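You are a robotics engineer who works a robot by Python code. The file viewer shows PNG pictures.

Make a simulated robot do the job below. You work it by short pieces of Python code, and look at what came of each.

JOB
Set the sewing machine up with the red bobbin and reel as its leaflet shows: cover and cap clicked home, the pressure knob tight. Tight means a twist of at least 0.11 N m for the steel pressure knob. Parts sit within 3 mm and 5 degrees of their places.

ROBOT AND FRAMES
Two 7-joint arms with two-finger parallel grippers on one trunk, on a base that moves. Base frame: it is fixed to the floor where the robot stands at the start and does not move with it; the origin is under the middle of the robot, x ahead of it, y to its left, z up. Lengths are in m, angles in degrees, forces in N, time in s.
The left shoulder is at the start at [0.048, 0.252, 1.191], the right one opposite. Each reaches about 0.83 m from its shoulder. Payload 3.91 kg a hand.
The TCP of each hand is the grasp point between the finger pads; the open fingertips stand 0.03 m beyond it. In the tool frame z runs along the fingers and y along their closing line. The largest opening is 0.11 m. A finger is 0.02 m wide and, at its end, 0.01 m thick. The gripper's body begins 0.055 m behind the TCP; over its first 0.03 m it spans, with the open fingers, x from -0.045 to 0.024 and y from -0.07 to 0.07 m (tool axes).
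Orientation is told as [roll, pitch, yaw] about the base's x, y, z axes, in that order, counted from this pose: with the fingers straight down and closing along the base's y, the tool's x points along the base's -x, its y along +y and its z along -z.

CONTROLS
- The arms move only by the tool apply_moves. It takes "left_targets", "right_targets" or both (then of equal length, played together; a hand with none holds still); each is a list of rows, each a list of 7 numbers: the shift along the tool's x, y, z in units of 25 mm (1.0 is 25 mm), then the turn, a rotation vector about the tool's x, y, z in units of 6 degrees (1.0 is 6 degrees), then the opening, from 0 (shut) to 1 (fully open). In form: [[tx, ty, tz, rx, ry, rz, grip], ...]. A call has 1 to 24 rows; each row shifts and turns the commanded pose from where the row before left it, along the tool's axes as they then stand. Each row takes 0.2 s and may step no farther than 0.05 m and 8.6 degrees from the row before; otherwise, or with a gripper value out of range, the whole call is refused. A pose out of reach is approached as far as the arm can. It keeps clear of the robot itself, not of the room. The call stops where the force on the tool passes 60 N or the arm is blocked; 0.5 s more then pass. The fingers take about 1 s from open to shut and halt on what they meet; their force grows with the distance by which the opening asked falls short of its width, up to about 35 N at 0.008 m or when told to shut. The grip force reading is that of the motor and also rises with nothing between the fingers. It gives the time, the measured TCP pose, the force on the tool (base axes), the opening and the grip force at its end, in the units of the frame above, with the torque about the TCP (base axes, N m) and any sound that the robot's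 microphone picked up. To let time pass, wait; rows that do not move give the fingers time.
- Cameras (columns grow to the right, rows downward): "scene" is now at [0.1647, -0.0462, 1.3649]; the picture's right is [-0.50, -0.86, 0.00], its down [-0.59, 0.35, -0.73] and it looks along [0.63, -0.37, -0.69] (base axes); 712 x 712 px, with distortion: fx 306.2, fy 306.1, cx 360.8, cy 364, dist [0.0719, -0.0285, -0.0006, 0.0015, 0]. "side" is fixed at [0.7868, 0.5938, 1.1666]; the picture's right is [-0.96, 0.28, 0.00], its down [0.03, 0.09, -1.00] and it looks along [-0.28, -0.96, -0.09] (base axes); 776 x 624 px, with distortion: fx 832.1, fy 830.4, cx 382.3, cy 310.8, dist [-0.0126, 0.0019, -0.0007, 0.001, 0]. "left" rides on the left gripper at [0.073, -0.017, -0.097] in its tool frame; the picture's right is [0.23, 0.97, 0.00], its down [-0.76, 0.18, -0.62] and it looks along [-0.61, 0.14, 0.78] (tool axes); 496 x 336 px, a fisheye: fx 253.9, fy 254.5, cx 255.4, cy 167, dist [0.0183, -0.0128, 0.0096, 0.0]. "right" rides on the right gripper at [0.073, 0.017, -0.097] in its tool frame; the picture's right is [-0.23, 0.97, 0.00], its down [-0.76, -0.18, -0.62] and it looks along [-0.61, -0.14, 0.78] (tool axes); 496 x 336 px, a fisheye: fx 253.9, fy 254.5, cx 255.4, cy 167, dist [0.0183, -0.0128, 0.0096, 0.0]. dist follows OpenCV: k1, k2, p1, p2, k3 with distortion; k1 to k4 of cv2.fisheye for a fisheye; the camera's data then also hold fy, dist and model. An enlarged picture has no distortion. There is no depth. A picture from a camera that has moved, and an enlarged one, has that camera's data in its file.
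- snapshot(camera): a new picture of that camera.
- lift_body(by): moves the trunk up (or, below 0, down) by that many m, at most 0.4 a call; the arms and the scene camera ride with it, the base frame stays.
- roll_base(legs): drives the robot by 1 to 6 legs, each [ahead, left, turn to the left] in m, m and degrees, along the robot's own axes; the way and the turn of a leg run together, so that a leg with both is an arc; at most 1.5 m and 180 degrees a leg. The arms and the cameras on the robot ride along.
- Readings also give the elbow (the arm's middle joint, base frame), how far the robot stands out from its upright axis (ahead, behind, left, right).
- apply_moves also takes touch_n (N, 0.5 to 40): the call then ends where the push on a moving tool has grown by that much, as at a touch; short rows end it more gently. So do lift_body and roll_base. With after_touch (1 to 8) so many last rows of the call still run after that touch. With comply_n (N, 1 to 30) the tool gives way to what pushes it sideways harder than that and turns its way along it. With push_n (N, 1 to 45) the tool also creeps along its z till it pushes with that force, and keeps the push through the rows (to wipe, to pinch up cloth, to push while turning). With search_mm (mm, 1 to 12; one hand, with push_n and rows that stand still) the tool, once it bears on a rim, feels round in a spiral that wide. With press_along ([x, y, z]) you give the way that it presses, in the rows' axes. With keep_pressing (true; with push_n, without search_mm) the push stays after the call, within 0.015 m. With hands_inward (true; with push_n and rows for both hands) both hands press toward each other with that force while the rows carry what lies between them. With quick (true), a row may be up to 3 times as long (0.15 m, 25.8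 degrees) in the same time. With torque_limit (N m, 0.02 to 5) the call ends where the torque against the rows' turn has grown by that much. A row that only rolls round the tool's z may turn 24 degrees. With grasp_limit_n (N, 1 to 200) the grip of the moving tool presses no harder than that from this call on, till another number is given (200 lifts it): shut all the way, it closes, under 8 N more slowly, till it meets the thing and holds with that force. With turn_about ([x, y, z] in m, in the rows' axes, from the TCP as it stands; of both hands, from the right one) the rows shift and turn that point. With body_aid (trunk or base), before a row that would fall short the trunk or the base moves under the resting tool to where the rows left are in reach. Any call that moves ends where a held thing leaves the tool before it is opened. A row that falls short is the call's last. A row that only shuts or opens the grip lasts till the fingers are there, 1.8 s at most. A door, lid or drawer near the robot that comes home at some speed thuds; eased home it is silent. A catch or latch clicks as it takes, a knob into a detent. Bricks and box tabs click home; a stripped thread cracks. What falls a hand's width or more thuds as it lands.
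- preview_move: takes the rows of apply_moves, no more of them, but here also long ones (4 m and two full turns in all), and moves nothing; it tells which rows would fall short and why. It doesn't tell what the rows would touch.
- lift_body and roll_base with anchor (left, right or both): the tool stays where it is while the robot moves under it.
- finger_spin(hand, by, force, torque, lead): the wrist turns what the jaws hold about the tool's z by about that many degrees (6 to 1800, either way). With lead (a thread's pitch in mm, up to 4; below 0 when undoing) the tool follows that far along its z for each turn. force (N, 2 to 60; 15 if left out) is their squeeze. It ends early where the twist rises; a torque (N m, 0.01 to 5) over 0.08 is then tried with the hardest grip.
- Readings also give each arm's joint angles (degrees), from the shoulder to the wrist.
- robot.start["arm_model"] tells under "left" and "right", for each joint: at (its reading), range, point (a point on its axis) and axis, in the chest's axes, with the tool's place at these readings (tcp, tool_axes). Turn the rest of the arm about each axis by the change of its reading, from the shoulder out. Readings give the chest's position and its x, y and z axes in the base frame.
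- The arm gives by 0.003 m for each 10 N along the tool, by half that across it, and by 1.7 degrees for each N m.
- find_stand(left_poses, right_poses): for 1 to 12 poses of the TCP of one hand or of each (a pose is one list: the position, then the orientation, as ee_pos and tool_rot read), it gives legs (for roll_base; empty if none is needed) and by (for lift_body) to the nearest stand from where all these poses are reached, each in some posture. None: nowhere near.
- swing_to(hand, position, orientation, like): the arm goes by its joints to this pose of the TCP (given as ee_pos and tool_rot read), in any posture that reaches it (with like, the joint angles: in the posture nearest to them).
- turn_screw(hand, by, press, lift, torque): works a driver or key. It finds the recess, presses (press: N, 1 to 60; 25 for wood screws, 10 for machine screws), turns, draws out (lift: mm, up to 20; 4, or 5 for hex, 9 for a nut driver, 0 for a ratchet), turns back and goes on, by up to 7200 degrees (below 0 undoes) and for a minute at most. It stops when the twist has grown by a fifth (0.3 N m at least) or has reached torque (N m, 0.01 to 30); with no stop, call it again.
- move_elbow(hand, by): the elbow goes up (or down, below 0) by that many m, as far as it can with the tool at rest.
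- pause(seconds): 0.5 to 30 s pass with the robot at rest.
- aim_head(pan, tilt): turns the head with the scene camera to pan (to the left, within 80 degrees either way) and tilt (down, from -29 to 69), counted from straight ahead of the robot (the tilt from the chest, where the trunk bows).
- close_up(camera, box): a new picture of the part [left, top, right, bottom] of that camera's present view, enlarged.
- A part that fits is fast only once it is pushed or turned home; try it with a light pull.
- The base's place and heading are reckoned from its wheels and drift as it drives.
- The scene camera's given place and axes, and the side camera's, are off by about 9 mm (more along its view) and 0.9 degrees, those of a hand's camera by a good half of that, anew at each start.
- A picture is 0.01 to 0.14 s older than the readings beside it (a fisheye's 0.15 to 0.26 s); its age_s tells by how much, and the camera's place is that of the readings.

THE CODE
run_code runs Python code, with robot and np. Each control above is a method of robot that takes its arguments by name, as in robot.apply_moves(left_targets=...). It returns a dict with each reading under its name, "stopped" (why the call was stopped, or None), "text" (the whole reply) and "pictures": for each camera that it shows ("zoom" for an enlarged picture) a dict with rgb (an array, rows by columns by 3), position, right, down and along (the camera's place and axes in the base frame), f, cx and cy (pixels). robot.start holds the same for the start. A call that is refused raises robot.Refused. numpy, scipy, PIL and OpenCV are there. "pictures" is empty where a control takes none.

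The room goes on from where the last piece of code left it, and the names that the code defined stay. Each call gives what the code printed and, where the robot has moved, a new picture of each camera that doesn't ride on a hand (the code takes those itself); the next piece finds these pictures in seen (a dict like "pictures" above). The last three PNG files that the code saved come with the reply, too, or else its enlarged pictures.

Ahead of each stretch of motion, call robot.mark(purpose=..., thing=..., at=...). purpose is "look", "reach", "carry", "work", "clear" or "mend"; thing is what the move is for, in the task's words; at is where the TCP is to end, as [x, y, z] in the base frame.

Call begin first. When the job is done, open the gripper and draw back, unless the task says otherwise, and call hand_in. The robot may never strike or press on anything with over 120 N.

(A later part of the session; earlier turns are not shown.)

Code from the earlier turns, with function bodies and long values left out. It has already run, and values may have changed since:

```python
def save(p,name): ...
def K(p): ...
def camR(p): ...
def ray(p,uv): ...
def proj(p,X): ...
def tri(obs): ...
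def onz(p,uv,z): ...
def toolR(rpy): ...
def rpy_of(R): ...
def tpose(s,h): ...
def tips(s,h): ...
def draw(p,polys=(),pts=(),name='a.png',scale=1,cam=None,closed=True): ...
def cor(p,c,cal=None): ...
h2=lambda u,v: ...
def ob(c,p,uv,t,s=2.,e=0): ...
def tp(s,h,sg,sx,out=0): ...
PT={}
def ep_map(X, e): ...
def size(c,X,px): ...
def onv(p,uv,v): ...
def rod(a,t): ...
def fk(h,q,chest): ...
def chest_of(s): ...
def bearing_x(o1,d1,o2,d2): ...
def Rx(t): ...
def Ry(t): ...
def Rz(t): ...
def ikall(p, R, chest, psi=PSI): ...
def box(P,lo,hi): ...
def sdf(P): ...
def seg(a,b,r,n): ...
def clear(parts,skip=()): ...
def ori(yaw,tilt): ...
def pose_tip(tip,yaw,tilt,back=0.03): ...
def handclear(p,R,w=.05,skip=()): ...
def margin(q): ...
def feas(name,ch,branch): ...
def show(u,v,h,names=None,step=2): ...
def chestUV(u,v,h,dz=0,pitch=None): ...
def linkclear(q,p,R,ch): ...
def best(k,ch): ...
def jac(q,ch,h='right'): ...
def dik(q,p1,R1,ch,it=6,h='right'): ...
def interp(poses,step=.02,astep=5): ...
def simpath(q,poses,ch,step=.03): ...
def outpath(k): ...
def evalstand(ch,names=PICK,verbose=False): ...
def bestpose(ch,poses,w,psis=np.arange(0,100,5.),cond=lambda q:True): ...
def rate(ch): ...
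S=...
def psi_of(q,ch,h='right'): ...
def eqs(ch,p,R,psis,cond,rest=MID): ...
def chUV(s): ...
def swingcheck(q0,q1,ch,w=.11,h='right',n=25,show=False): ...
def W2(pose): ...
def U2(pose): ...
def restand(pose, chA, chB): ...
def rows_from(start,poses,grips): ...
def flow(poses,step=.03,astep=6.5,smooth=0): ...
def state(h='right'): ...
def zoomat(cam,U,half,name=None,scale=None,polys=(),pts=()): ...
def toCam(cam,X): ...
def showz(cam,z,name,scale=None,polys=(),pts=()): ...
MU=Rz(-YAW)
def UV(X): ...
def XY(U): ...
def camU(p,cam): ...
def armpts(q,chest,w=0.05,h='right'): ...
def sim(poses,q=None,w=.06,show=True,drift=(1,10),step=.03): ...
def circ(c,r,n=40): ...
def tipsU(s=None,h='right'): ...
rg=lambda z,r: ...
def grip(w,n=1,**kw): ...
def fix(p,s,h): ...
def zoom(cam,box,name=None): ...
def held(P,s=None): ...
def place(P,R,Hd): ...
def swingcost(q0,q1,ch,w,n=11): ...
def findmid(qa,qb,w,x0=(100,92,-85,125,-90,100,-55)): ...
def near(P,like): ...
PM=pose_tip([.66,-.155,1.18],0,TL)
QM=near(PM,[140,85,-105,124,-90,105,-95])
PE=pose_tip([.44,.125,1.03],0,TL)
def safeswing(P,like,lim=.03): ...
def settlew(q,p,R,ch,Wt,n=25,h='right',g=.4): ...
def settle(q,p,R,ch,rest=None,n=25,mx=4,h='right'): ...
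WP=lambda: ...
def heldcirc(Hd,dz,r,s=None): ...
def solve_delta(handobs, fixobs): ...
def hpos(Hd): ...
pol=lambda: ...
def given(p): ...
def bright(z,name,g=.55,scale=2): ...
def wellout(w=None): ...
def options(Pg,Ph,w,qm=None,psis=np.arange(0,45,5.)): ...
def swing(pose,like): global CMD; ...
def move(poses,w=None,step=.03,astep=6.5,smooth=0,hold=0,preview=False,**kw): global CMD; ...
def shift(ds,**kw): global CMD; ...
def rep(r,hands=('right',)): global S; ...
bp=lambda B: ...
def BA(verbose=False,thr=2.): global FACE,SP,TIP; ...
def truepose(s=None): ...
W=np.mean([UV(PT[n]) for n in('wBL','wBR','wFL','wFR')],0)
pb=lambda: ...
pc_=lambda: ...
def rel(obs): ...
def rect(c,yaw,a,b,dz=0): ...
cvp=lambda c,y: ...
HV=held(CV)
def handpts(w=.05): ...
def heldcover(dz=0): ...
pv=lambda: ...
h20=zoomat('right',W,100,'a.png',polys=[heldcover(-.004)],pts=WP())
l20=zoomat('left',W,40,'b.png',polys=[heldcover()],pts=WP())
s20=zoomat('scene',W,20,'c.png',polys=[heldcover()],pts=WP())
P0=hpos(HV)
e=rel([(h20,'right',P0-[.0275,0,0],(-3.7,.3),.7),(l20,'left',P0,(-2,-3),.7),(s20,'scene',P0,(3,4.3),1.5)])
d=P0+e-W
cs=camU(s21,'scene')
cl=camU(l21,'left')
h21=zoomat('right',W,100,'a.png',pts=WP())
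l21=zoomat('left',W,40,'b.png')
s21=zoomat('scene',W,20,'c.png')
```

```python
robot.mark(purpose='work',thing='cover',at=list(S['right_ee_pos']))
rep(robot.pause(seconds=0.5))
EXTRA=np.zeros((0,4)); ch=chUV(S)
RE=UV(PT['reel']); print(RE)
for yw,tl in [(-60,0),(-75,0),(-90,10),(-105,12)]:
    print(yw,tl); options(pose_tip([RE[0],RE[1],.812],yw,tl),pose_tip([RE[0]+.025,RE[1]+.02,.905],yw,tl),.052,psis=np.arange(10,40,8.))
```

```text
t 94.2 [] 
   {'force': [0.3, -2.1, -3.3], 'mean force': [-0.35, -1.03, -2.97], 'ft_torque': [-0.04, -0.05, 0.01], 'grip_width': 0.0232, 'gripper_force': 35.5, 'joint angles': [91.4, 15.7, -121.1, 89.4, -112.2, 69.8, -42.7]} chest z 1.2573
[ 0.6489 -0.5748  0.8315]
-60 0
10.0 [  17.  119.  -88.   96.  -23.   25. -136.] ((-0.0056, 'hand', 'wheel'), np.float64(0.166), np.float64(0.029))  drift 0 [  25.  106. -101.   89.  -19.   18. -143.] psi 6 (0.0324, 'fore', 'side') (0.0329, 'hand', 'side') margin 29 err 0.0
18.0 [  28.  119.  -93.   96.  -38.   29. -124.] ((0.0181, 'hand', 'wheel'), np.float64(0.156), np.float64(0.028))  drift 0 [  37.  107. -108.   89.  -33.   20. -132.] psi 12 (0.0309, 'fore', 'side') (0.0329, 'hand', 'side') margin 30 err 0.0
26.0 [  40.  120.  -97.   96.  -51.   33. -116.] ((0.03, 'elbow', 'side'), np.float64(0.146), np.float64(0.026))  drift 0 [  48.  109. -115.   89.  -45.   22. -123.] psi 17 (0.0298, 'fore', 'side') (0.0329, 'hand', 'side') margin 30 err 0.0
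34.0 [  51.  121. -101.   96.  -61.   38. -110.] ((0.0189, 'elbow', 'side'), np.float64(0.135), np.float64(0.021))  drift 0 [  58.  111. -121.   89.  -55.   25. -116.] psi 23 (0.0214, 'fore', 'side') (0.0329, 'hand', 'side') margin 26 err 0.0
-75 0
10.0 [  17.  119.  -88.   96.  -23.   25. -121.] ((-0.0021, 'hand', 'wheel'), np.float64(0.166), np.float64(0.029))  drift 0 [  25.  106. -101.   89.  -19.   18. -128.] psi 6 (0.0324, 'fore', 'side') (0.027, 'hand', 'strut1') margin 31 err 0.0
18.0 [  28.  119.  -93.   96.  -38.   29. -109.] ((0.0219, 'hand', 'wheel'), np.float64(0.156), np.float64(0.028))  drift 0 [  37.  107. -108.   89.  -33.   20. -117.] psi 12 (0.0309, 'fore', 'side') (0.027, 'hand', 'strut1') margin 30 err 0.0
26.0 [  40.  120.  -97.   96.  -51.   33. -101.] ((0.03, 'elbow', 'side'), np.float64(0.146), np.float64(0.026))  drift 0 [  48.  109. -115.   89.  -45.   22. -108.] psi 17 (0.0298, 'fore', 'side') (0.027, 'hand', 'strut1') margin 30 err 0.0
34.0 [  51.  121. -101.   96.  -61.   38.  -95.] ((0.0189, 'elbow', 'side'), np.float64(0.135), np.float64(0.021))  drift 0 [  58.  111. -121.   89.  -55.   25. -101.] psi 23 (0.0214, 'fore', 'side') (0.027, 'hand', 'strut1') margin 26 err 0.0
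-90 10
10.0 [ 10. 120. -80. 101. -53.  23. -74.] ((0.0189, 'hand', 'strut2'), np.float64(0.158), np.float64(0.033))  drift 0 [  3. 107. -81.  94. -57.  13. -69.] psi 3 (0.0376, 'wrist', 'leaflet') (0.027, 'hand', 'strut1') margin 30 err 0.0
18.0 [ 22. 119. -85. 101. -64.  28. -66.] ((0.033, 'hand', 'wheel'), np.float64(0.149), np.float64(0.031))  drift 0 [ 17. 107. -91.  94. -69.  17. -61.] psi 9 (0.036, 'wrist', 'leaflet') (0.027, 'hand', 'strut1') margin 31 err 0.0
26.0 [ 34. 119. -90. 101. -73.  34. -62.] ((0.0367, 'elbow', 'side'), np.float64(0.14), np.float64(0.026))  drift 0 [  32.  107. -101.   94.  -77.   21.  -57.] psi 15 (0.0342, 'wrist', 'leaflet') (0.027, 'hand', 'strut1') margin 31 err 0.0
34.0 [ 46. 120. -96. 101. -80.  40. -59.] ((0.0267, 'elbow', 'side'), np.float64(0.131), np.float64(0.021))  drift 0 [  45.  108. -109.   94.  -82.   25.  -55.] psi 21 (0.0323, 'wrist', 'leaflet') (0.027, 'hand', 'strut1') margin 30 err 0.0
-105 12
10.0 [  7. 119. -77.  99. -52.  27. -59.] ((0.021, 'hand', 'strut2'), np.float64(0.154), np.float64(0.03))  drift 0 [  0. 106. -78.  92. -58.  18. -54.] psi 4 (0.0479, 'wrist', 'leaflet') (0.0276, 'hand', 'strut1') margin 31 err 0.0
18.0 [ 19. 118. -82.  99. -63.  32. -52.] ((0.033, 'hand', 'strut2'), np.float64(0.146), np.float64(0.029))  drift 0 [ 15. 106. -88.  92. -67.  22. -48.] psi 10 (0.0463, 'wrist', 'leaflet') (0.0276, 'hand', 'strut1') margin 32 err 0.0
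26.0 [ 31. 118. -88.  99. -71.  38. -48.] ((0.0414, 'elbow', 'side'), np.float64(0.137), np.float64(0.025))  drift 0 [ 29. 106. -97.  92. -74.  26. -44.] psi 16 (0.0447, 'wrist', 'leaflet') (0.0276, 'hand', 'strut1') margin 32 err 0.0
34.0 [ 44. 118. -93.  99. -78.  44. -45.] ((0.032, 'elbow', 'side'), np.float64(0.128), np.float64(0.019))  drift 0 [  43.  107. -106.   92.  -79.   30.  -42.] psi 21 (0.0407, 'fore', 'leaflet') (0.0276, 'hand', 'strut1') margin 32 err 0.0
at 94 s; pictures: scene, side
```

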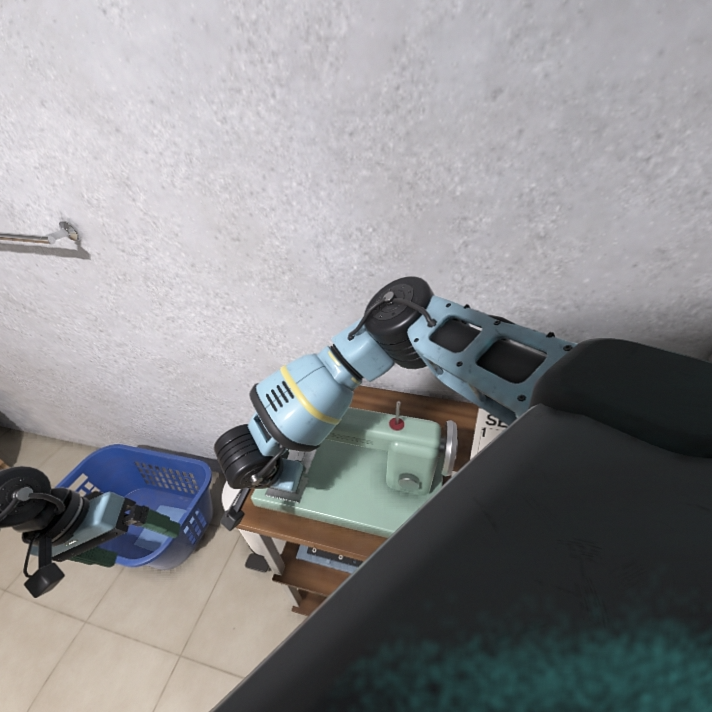

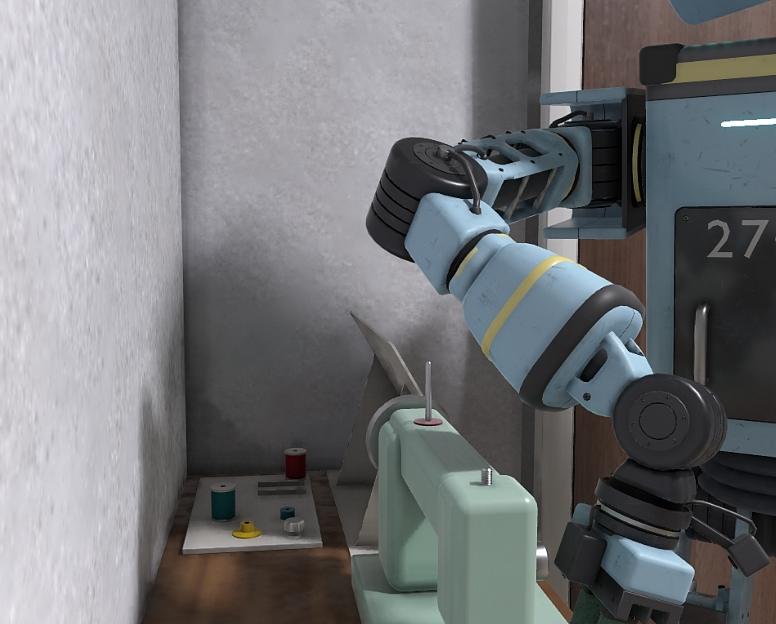

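```python
robot.mark(purpose='clear',thing='cover',at=XY(PE[0]).tolist())
grip(.033)
wellout(w=.052)
YR,TR=-100,12
GR=pose_tip([RE[0],RE[1]-.002,.812],YR,TR); PHR=pose_tip([RE[0]+.025,RE[1]+.02,.905],YR,TR); QHR=near(PHR,[32,118,-88,100,-72,36,-52])
print(QHR,swingcheck(QM,QHR,ch,.052)); qg=sim([GR],QHR,.052,drift=(0,))
PIN=UV(PT['pintop']); print(PIN)
EXTRA=np.array([[.005,0,.045,.02]])
for yp in (-90,-60,-30):
    pth=[pose_tip([RE[0]+.005,RE[1],.86],YR,TR),pose_tip([.69,-.42,.98],-90,TR),pose_tip([.68,-.22,1.075],(yp-90)/2,TR),pose_tip([.6,-.11,1.09],yp,TR),pose_tip([PIN[0],PIN[1],1.09],yp,TR)]
    q=sim(pth,qg,.034,drift=(10,0)); sim([pose_tip([PIN[0],PIN[1],1.012],yp,TR)],q,.034,drift=(0,))
EXTRA=np.zeros((0,4))
s22=zoomat('scene',W,24,'a.png')
```

```text
t 94.8 [] 
   {'force': [-0.3, 1.1, 0.8], 'mean force': [-0.21, -0.98, -1.1], 'ft_torque': [0.03, -0.02, -0.02], 'grip_width': 0.0334, 'gripper_force': 0.0, 'joint angles': [91.5, 15.6, -121.0, 89.2, -112.0, 69.9, -42.8]} chest z 1.2574
   uv tcp [0.4631 0.1313 0.8494] tip [0.4725 0.1312 0.8209] rpy [ -0.  -18.2  -0.9] psi 69.1 (0.0491, 'fore', 'arm') (0.0114, 'hand', 'dial')
t 96.9 [] 
   {'force': [0.2, 0.3, -0.6], 'ft_torque': [0.0, -0.01, 0.02], 'grip_width': 0.0523, 'gripper_force': 0.1, 'joint angles': [112.0, 20.5, -108.5, 106.9, -94.0, 86.6, -42.8]} chest z 1.2576
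   uv tcp [0.4306 0.1224 1.0596] tip [0.4399 0.1224 1.0311] rpy [ -0.  -18.1   0.1] psi 71.5 (0.1394, 'shoulder', 'frame') (0.0711, 'hand', 'arm')
   off target mm [-0.2 -2.6  1.1]
[ 31.0258 118.1443 -87.8389  99.6386 -73.0259  36.9738 -50.8972] ((0.0409, 'elbow', 'side'), np.float64(0.138), np.float64(0.025))
 drift 0 [ 29. 106. -98.  93. -76.  24. -47.] psi 15 (0.0412, 'wrist', 'leaflet') (0.0278, 'hand', 'strut1') margin 32 err 0.0
[ 0.5427 -0.0802  1.044 ]
 drift 10 [-23. 141.  23. 122. -57.  67.   7.] psi 45 (0.0529, 'wrist', 'leaflet') (0.0083, 'hand', 'pin') margin 6 err 0.0
 drift 0 [-26. 135.  29. 122. -61.  73.  11.] psi 52 (0.0498, 'wrist', 'leaflet') (0.0083, 'hand', 'pin') margin 12 err 0.0001
 drift 0 [-37. 137.  26. 122. -70.  62.  15.] psi 48 (0.1391, 'wrist', 'pin') (-0.0213, 'hand', 'pin') margin 10 err 0.0
 drift 10 [-22. 141.  24. 126. -64.  66. -15.] psi 45 (0.0529, 'wrist', 'leaflet') (0.0083, 'hand', 'pin') margin 6 err 0.0
 drift 0 [-26. 135.  31. 126. -68.  72. -12.] psi 53 (0.0498, 'wrist', 'leaflet') (0.0083, 'hand', 'pin') margin 12 err 0.0001
 drift 0 [-36. 138.  27. 126. -78.  62.  -6.] psi 49 (0.1387, 'wrist', 'pin') (-0.0217, 'hand', 'pin') margin 9 err 0.0
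 drift 10 [-19. 139.  24. 131. -71.  64. -39.] psi 47 (0.0529, 'wrist', 'leaflet') (0.0083, 'hand', 'pin') margin 8 err 0.0001
 drift 0 [-24. 133.  31. 131. -75.  70. -37.] psi 54 (0.0498, 'wrist', 'leaflet') (0.0083, 'hand', 'pin') margin 13 err 0.0001
 drift 0 [-35. 136.  27. 131. -87.  61. -28.] psi 50 (0.1385, 'wrist', 'pin') (-0.0224, 'hand', 'pin') margin 11 err 0.0
at 97 s; pictures: scene, side, a.png
```

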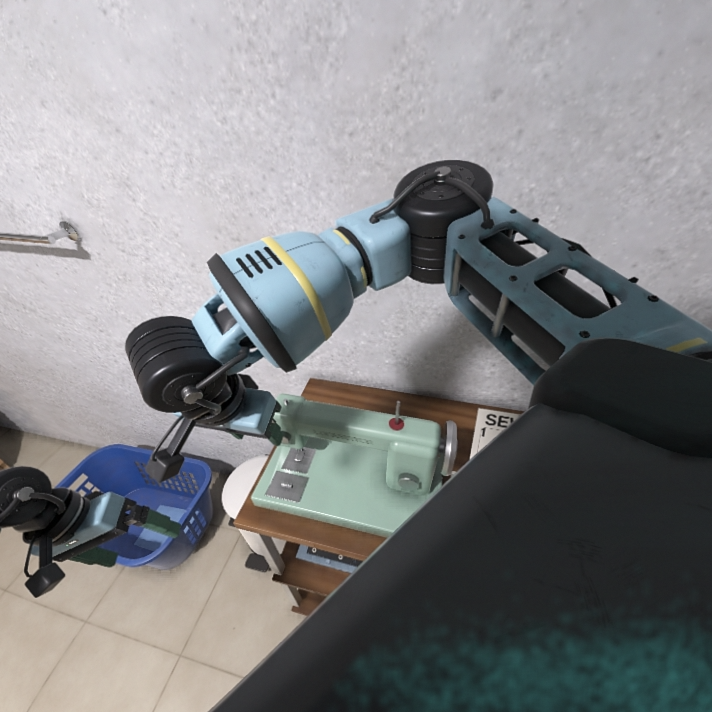

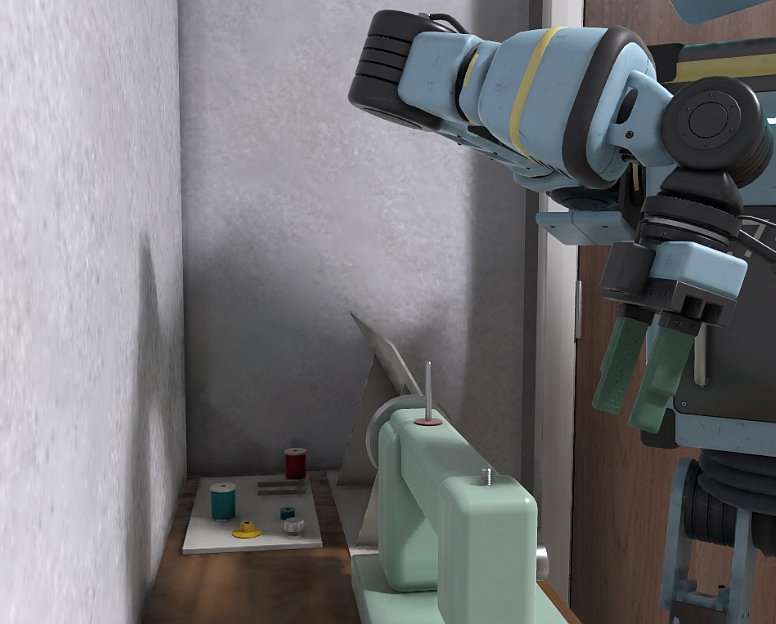

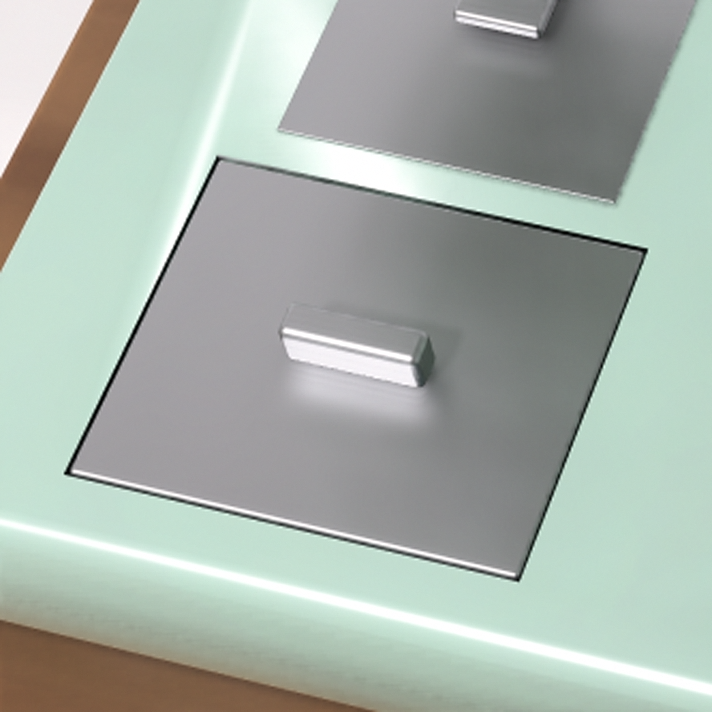

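```python
robot.mark(purpose='reach',thing='red reel',at=XY(GR[0]).tolist())
safeswing(PM,QM); safeswing(PHR,QHR)
move([pose_tip([RE[0],RE[1]-.002,.845],YR,TR)],step=.025,hold=1)
st23=S
rp=lambda T:[circ(T,.017),circ(T-[0,0,.044],.017)]
h23=zoomat('right',RE-[0,0,.005],75,'a.png',polys=tipsU()+rp(RE),pts=[RE]); d23=zoomat('side',RE,52,'b.png',polys=tipsU()+rp(RE),pts=[RE])
```

```text
swing [ 139.   82. -107.  124.  -91.  107.  -90.] ((0.0647, 'hand', 'arm'), np.float64(0.058), np.float64(0.0))
t 99.7 [] 
   {'force': [-0.4, 0.2, 0.8], 'ft_torque': [0.0, 0.0, 0.0], 'grip_width': 0.0523, 'gripper_force': 0.0, 'joint angles': [133.5, 82.2, -101.6, 123.8, -91.6, 107.5, -89.7]} chest z 1.2577
   uv tcp [ 0.6499 -0.1566  1.2074] tip [ 0.6592 -0.1566  1.1789] rpy [ -0.1 -18.1   0. ] psi 98.7 (0.1392, 'shoulder', 'frame') (0.1452, 'hand', 'back')
swing [ 31. 118. -88. 100. -73.  37. -51.] ((0.0418, 'elbow', 'side'), np.float64(0.134), np.float64(0.023))
t 104.4 [] 
   {'force': [0.5, 0.7, 0.8], 'ft_torque': [0.01, -0.03, 0.04], 'grip_width': 0.0523, 'gripper_force': 0.1, 'joint angles': [29.5, 118.3, -87.1, 99.9, -72.3, 36.0, -51.1]} chest z 1.2568
   uv tcp [ 0.6746 -0.549   0.9342] tip [ 0.6735 -0.5552  0.9049] rpy [  0.  -12.1 -99.8] psi 24.5 (0.0624, 'fore', 'side') (0.0588, 'hand', 'leaflet')
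t 105.7 [] 
   {'force': [0.6, 0.0, -0.2], 'ft_torque': [-0.01, -0.01, 0.02], 'grip_width': 0.0523, 'gripper_force': 0.1, 'joint angles': [27.5, 111.4, -94.7, 96.9, -74.4, 25.8, -49.2]} chest z 1.2568
   uv tcp [ 0.6499 -0.5704  0.8756] tip [ 0.6488 -0.5766  0.8463] rpy [  0.  -12.1 -99.8] psi 15.9 (0.0515, 'wrist', 'leaflet') (0.0353, 'hand', 'strut1')
   off target mm [-0.1  0.2  1.3]
at 106 s; pictures: scene, side, a.png, b.png
```

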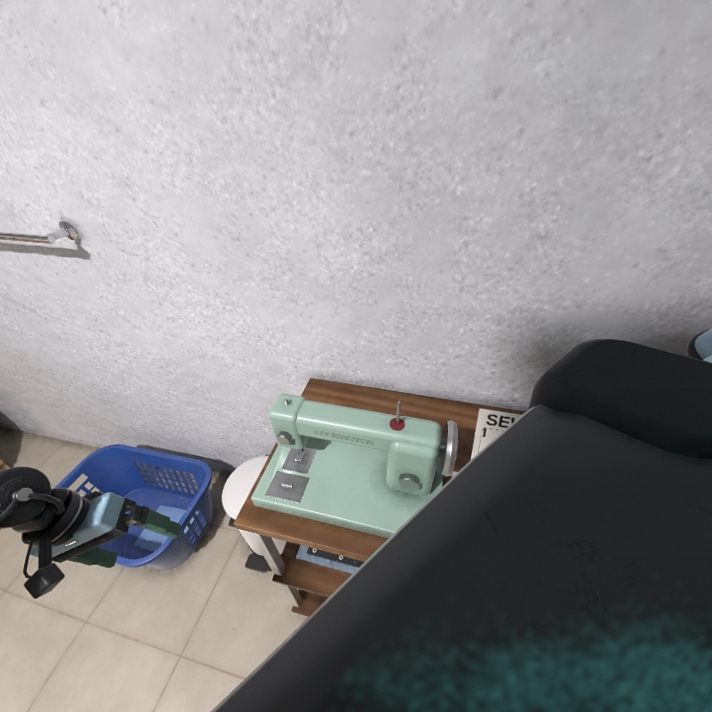

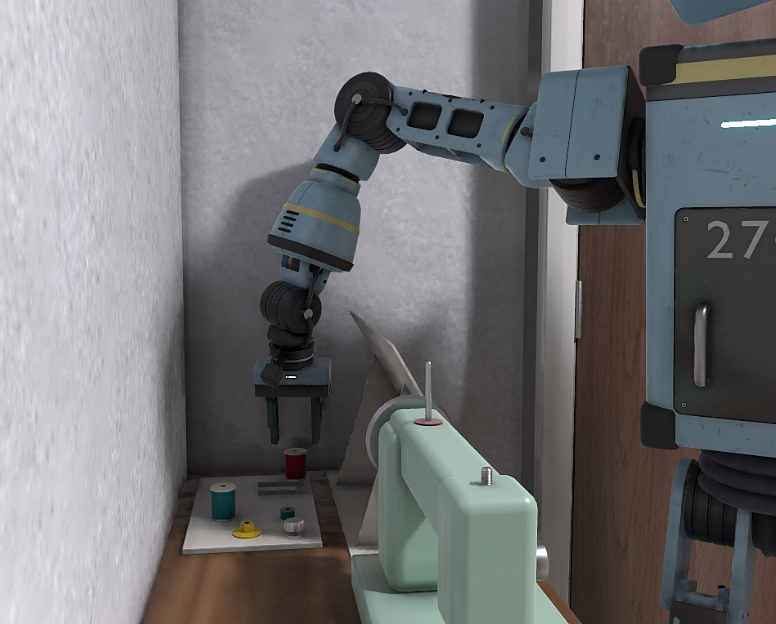

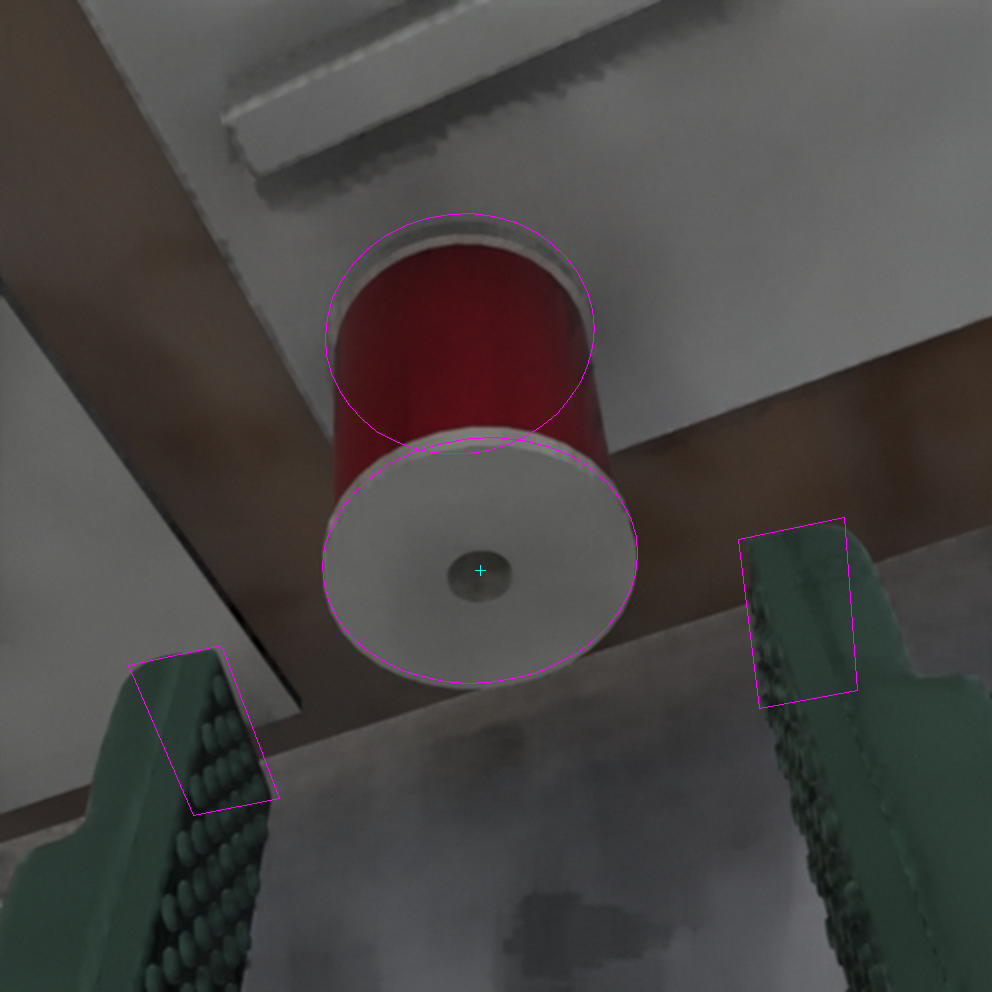

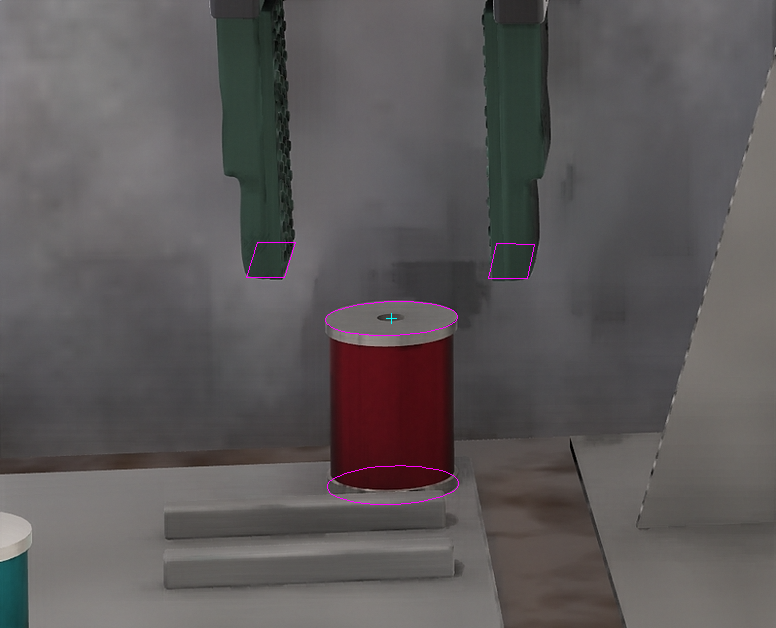

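```python
RE2=RE+[0,-.0008,0]
r=move([pose_tip([RE2[0],RE2[1]-.002,.812],YR,TR)],step=.015,hold=1)
if not r['stopped']: grip(0,grasp_limit_n=20)
st24=S
h24=zoomat('right',RE-[0,0,.015],75,'a.png',polys=tipsU()+rp(RE2),pts=[RE2]); d24=zoomat('side',RE,52,'b.png',polys=tipsU()+rp(RE2),pts=[RE2])
```

```text
t 106.9 [] 
   {'force': [0.3, 0.4, 0.4], 'ft_torque': [0.01, 0.01, -0.02], 'grip_width': 0.0523, 'gripper_force': 0.1, 'joint angles': [26.4, 106.1, -95.9, 92.8, -74.9, 23.3, -47.9]} chest z 1.2568
   uv tcp [ 0.6504 -0.571   0.842 ] tip [ 0.6494 -0.5772  0.8127] rpy [  0.  -12.1 -99.8] psi 13.7 (0.0416, 'wrist', 'leaflet') (0.0282, 'hand', 'strut1')
   off target mm [0.4 0.5 0.7]
t 108.5 [] 
   {'force': [-1.4, 0.4, -1.2], 'mean force': [0.08, -0.17, 0.19], 'ft_torque': [-0.05, 0.0, 0.01], 'grip_width': 0.0331, 'gripper_force': 20.7, 'joint angles': [26.4, 106.1, -95.9, 92.8, -74.9, 23.3, -47.9]} chest z 1.2568
   uv tcp [ 0.6504 -0.5709  0.8421] tip [ 0.6493 -0.5771  0.8128] rpy [  0.  -12.1 -99.8] psi 13.7 (0.0416, 'wrist', 'leaflet') (0.0361, 'hand', 'strut1')
at 109 s; pictures: scene, side, a.png, b.png
```

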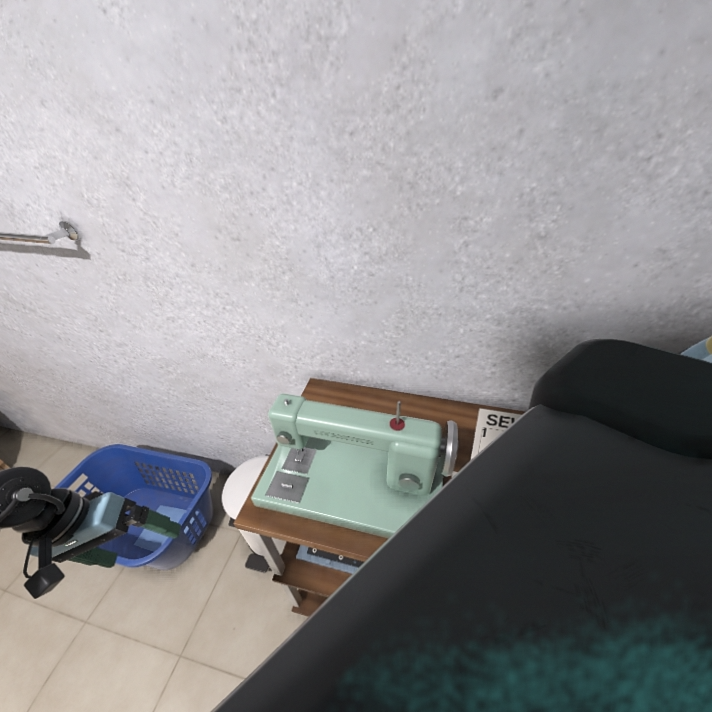

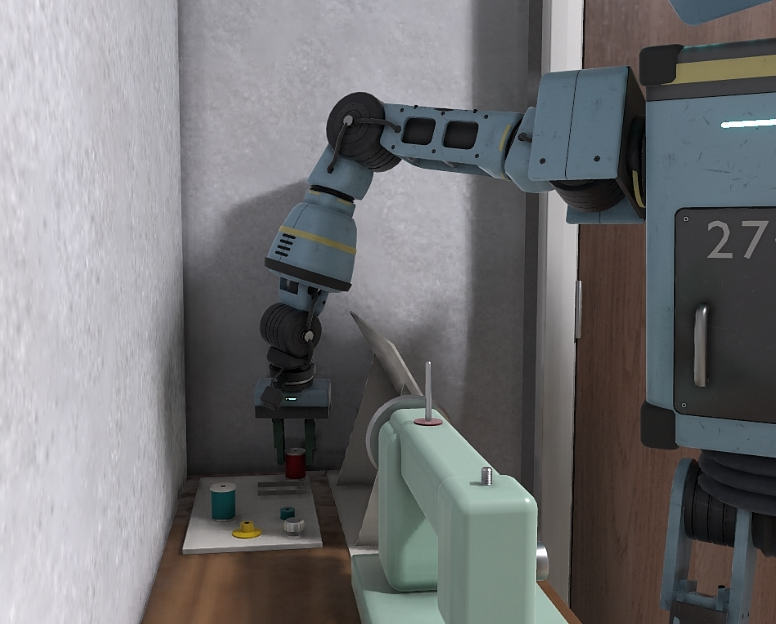

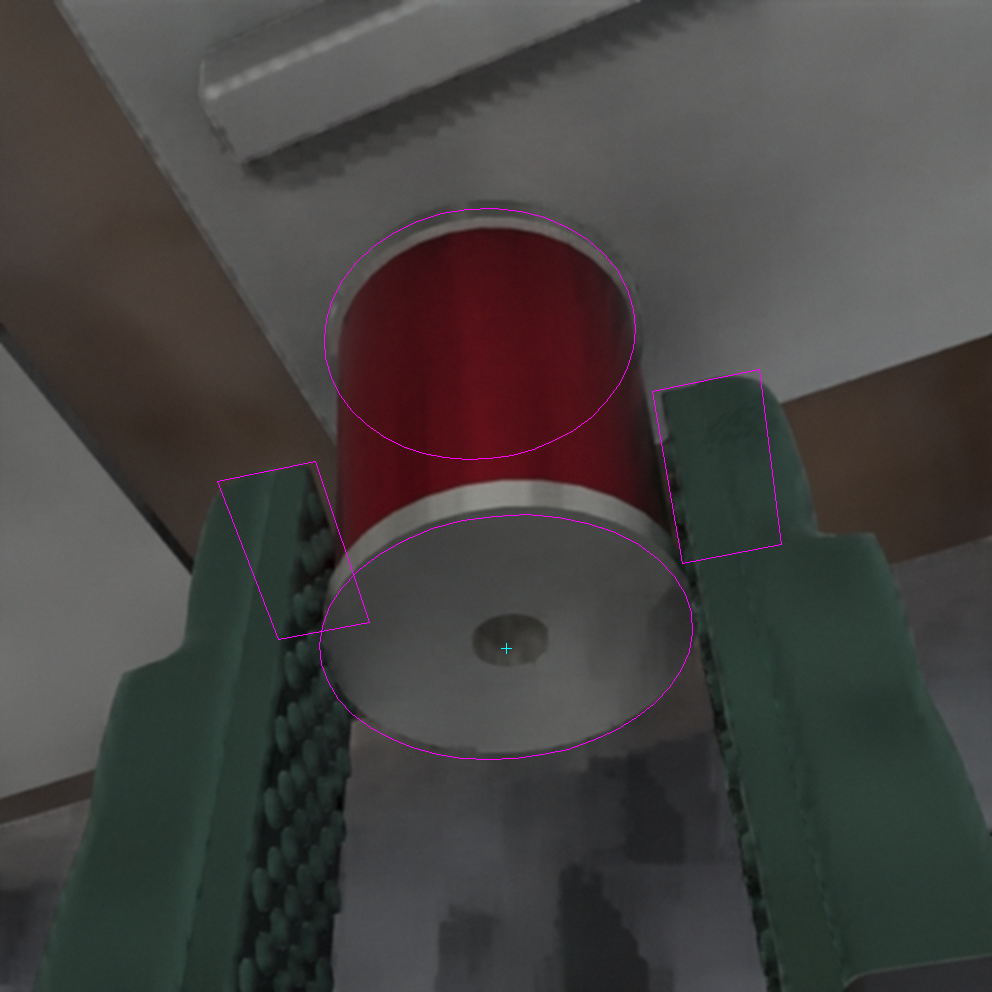

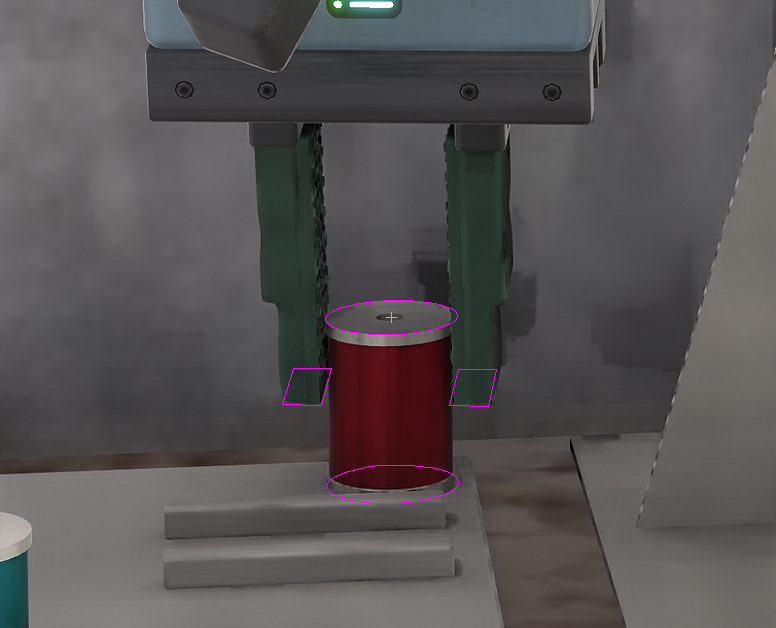

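```python
HR=held(RE-[0,0,.044]); HR[0][1]=0; print(HR)
EXTRA=np.array([[*(HR[0]+.017*HR[1]),.022]])
RP=ori(-70,TR)
pth=[pose_tip([RE[0]+.005,RE[1],.87],YR,TR),pose_tip([.69,-.42,.99],-90,TR),pose_tip([.675,-.22,1.085],-80,TR),place(PIN+[.04,-.02,.025],RP,HR),place(PIN+[0,0,.018],RP,HR),place(PIN+[0,0,.008],RP,HR)]
sim(pth[:-2],w=.034,drift=(0,10))
n,txt=move(pth,step=.035,smooth=15,hold=2,preview=True); print(n,txt)
assert txt.startswith('every') and n<=24
robot.mark(purpose='carry',thing='red reel',at=XY(place(UV(PT['pinbase']),RP,HR)[0]).tolist())
move(pth,step=.035,smooth=15,hold=2)
st25=S
PB=UV(PT['pinbase'])
pr=lambda:[heldcirc(HR,0,.017),heldcirc(HR,.044,.017)]
def pinlook(polys,dz=.01):
    return zoomat('right',PIN+[0,0,dz],75,'a.png',polys=polys,pts=[PIN,PB]),zoomat('side',PIN+[0,0,dz],52,'b.png',polys=polys,pts=[PIN,PB]),zoomat('scene',PIN+[0,0,dz],30,'c.png',polys=polys,pts=[PIN,PB])
h25,d25,s25=pinlook(pr())
print(hpos(HR)-PIN)
```

```text
(array([0.0074, 0.    , 0.0542]), array([-0.2096,  0.    , -0.9778]))
 drift 0 [-19. 134.  20. 122. -65.  71. -14.] psi 50 (0.0522, 'wrist', 'leaflet') (0.0363, 'hand', 'pin') margin 13 err 0.0
 drift 10 [-18. 135.  19. 122. -64.  70. -15.] psi 48 (0.0538, 'wrist', 'leaflet') (0.0363, 'hand', 'pin') margin 12 err 0.0001
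23 every row is in reach
t 113.5 [] 
   {'force': [-0.2, 0.6, -0.6], 'mean force': [0.07, 0.07, -0.32], 'ft_torque': [0.01, 0.0, -0.02], 'grip_width': 0.0331, 'gripper_force': 21.1, 'joint angles': [-27.5, 134.8, 30.2, 125.1, -67.6, 71.6, -3.4]} chest z 1.2571
   uv tcp [ 0.5398 -0.0768  1.1064] tip [ 0.542  -0.0827  1.0771] rpy [ -0.1 -12.1 -70. ] psi 52.8 (0.14, 'shoulder', 'frame') (-0.0001, 'hand', 'pin')
   off target mm [-1.4 -0.3 -0.2]
[-0.0015 -0.0004  0.0078]
at 114 s; pictures: scene, side, a.png, b.png, c.png
```

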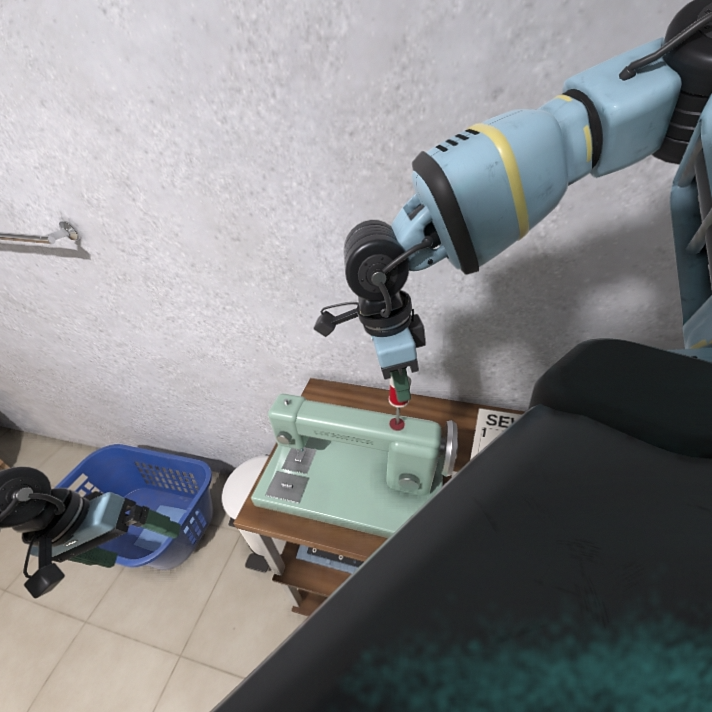

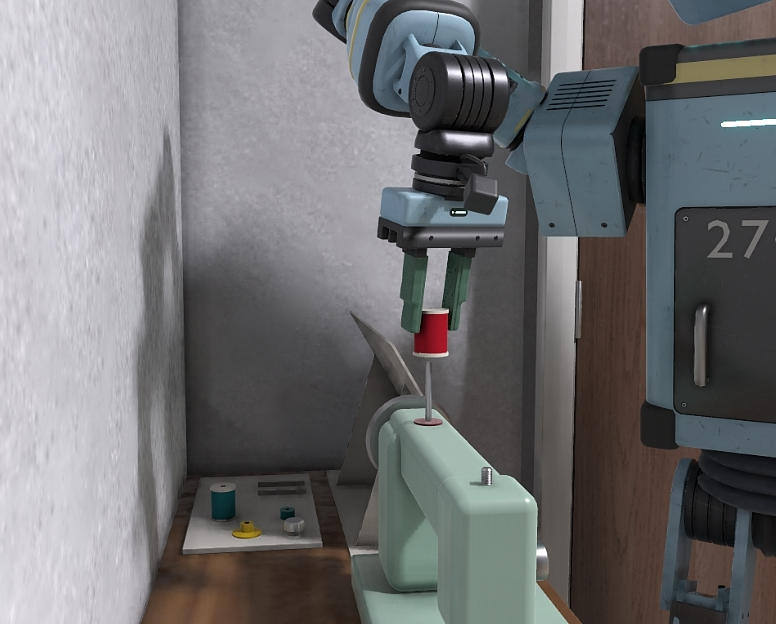

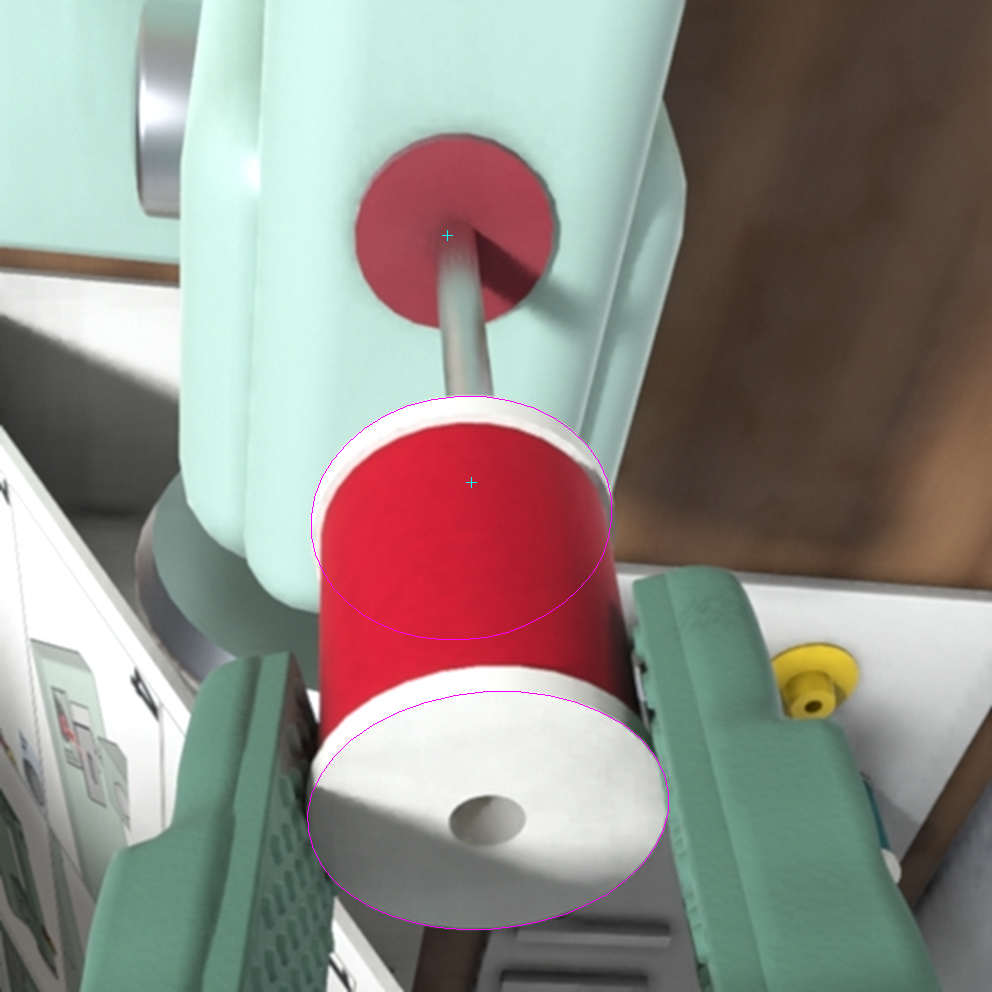

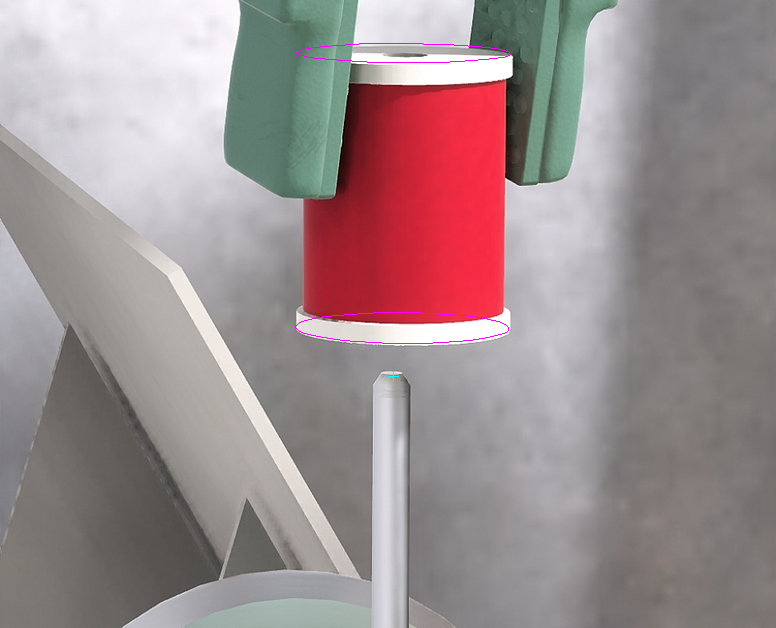

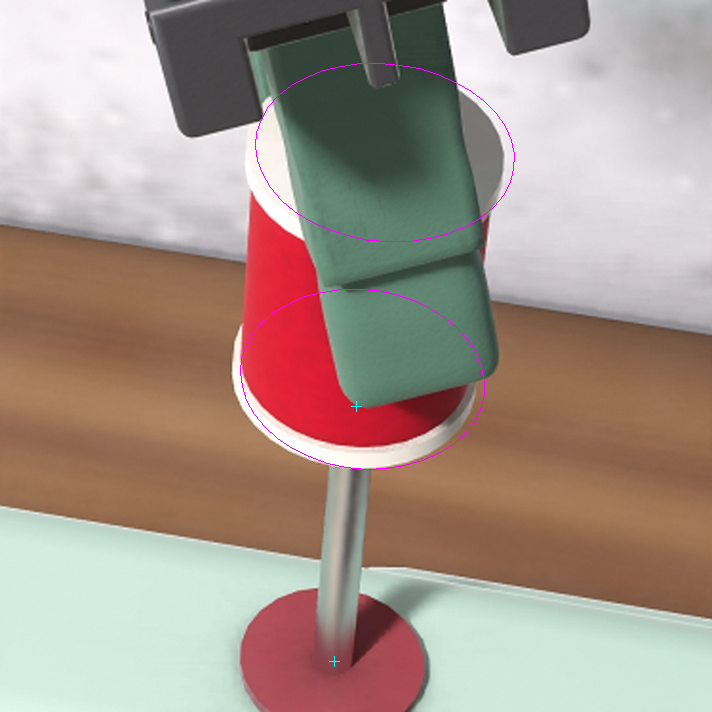

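```python
P0=hpos(HR)
e=rel([(d25,'side',P0,(2,4),1),(s25,'scene',P0,(-8,0),1.5),(h25,'right',P0,(-3.7,2),2)])
d=P0+e-PIN; print('reel - pin mm',(d*1000).round(2))
r=shift([[-d[0],-d[1],-.002],[0,0,-d[2]+.0035]],hold=2)
h26,d26,s26=pinlook(pr()); print(hpos(HR)-PIN)
```

```text
delta mm [-0.15  0.89 -0.34] +- [0.14 0.19 0.14] res [ 0.1 -1.1  0.9  1.   1.7 -3.1]
reel - pin mm [-1.64  0.45  7.48]
t 114.4 [] 
   {'force': [-0.9, -0.4, 0.2], 'mean force': [0.3, 0.04, -0.3], 'ft_torque': [0.0, -0.01, -0.02], 'grip_width': 0.0331, 'gripper_force': 20.5, 'joint angles': [-28.3, 134.8, 29.8, 124.9, -68.4, 70.9, -3.3]} chest z 1.2571
   uv tcp [ 0.5426 -0.0772  1.0998] tip [ 0.5448 -0.0831  1.0705] rpy [  0.  -12.2 -70. ] psi 52.5 (0.14, 'shoulder', 'frame') (-0.0061, 'hand', 'pin')
[ 0.0014 -0.0009  0.0012]
at 114 s; pictures: scene, side, a.png, b.png, c.png
```

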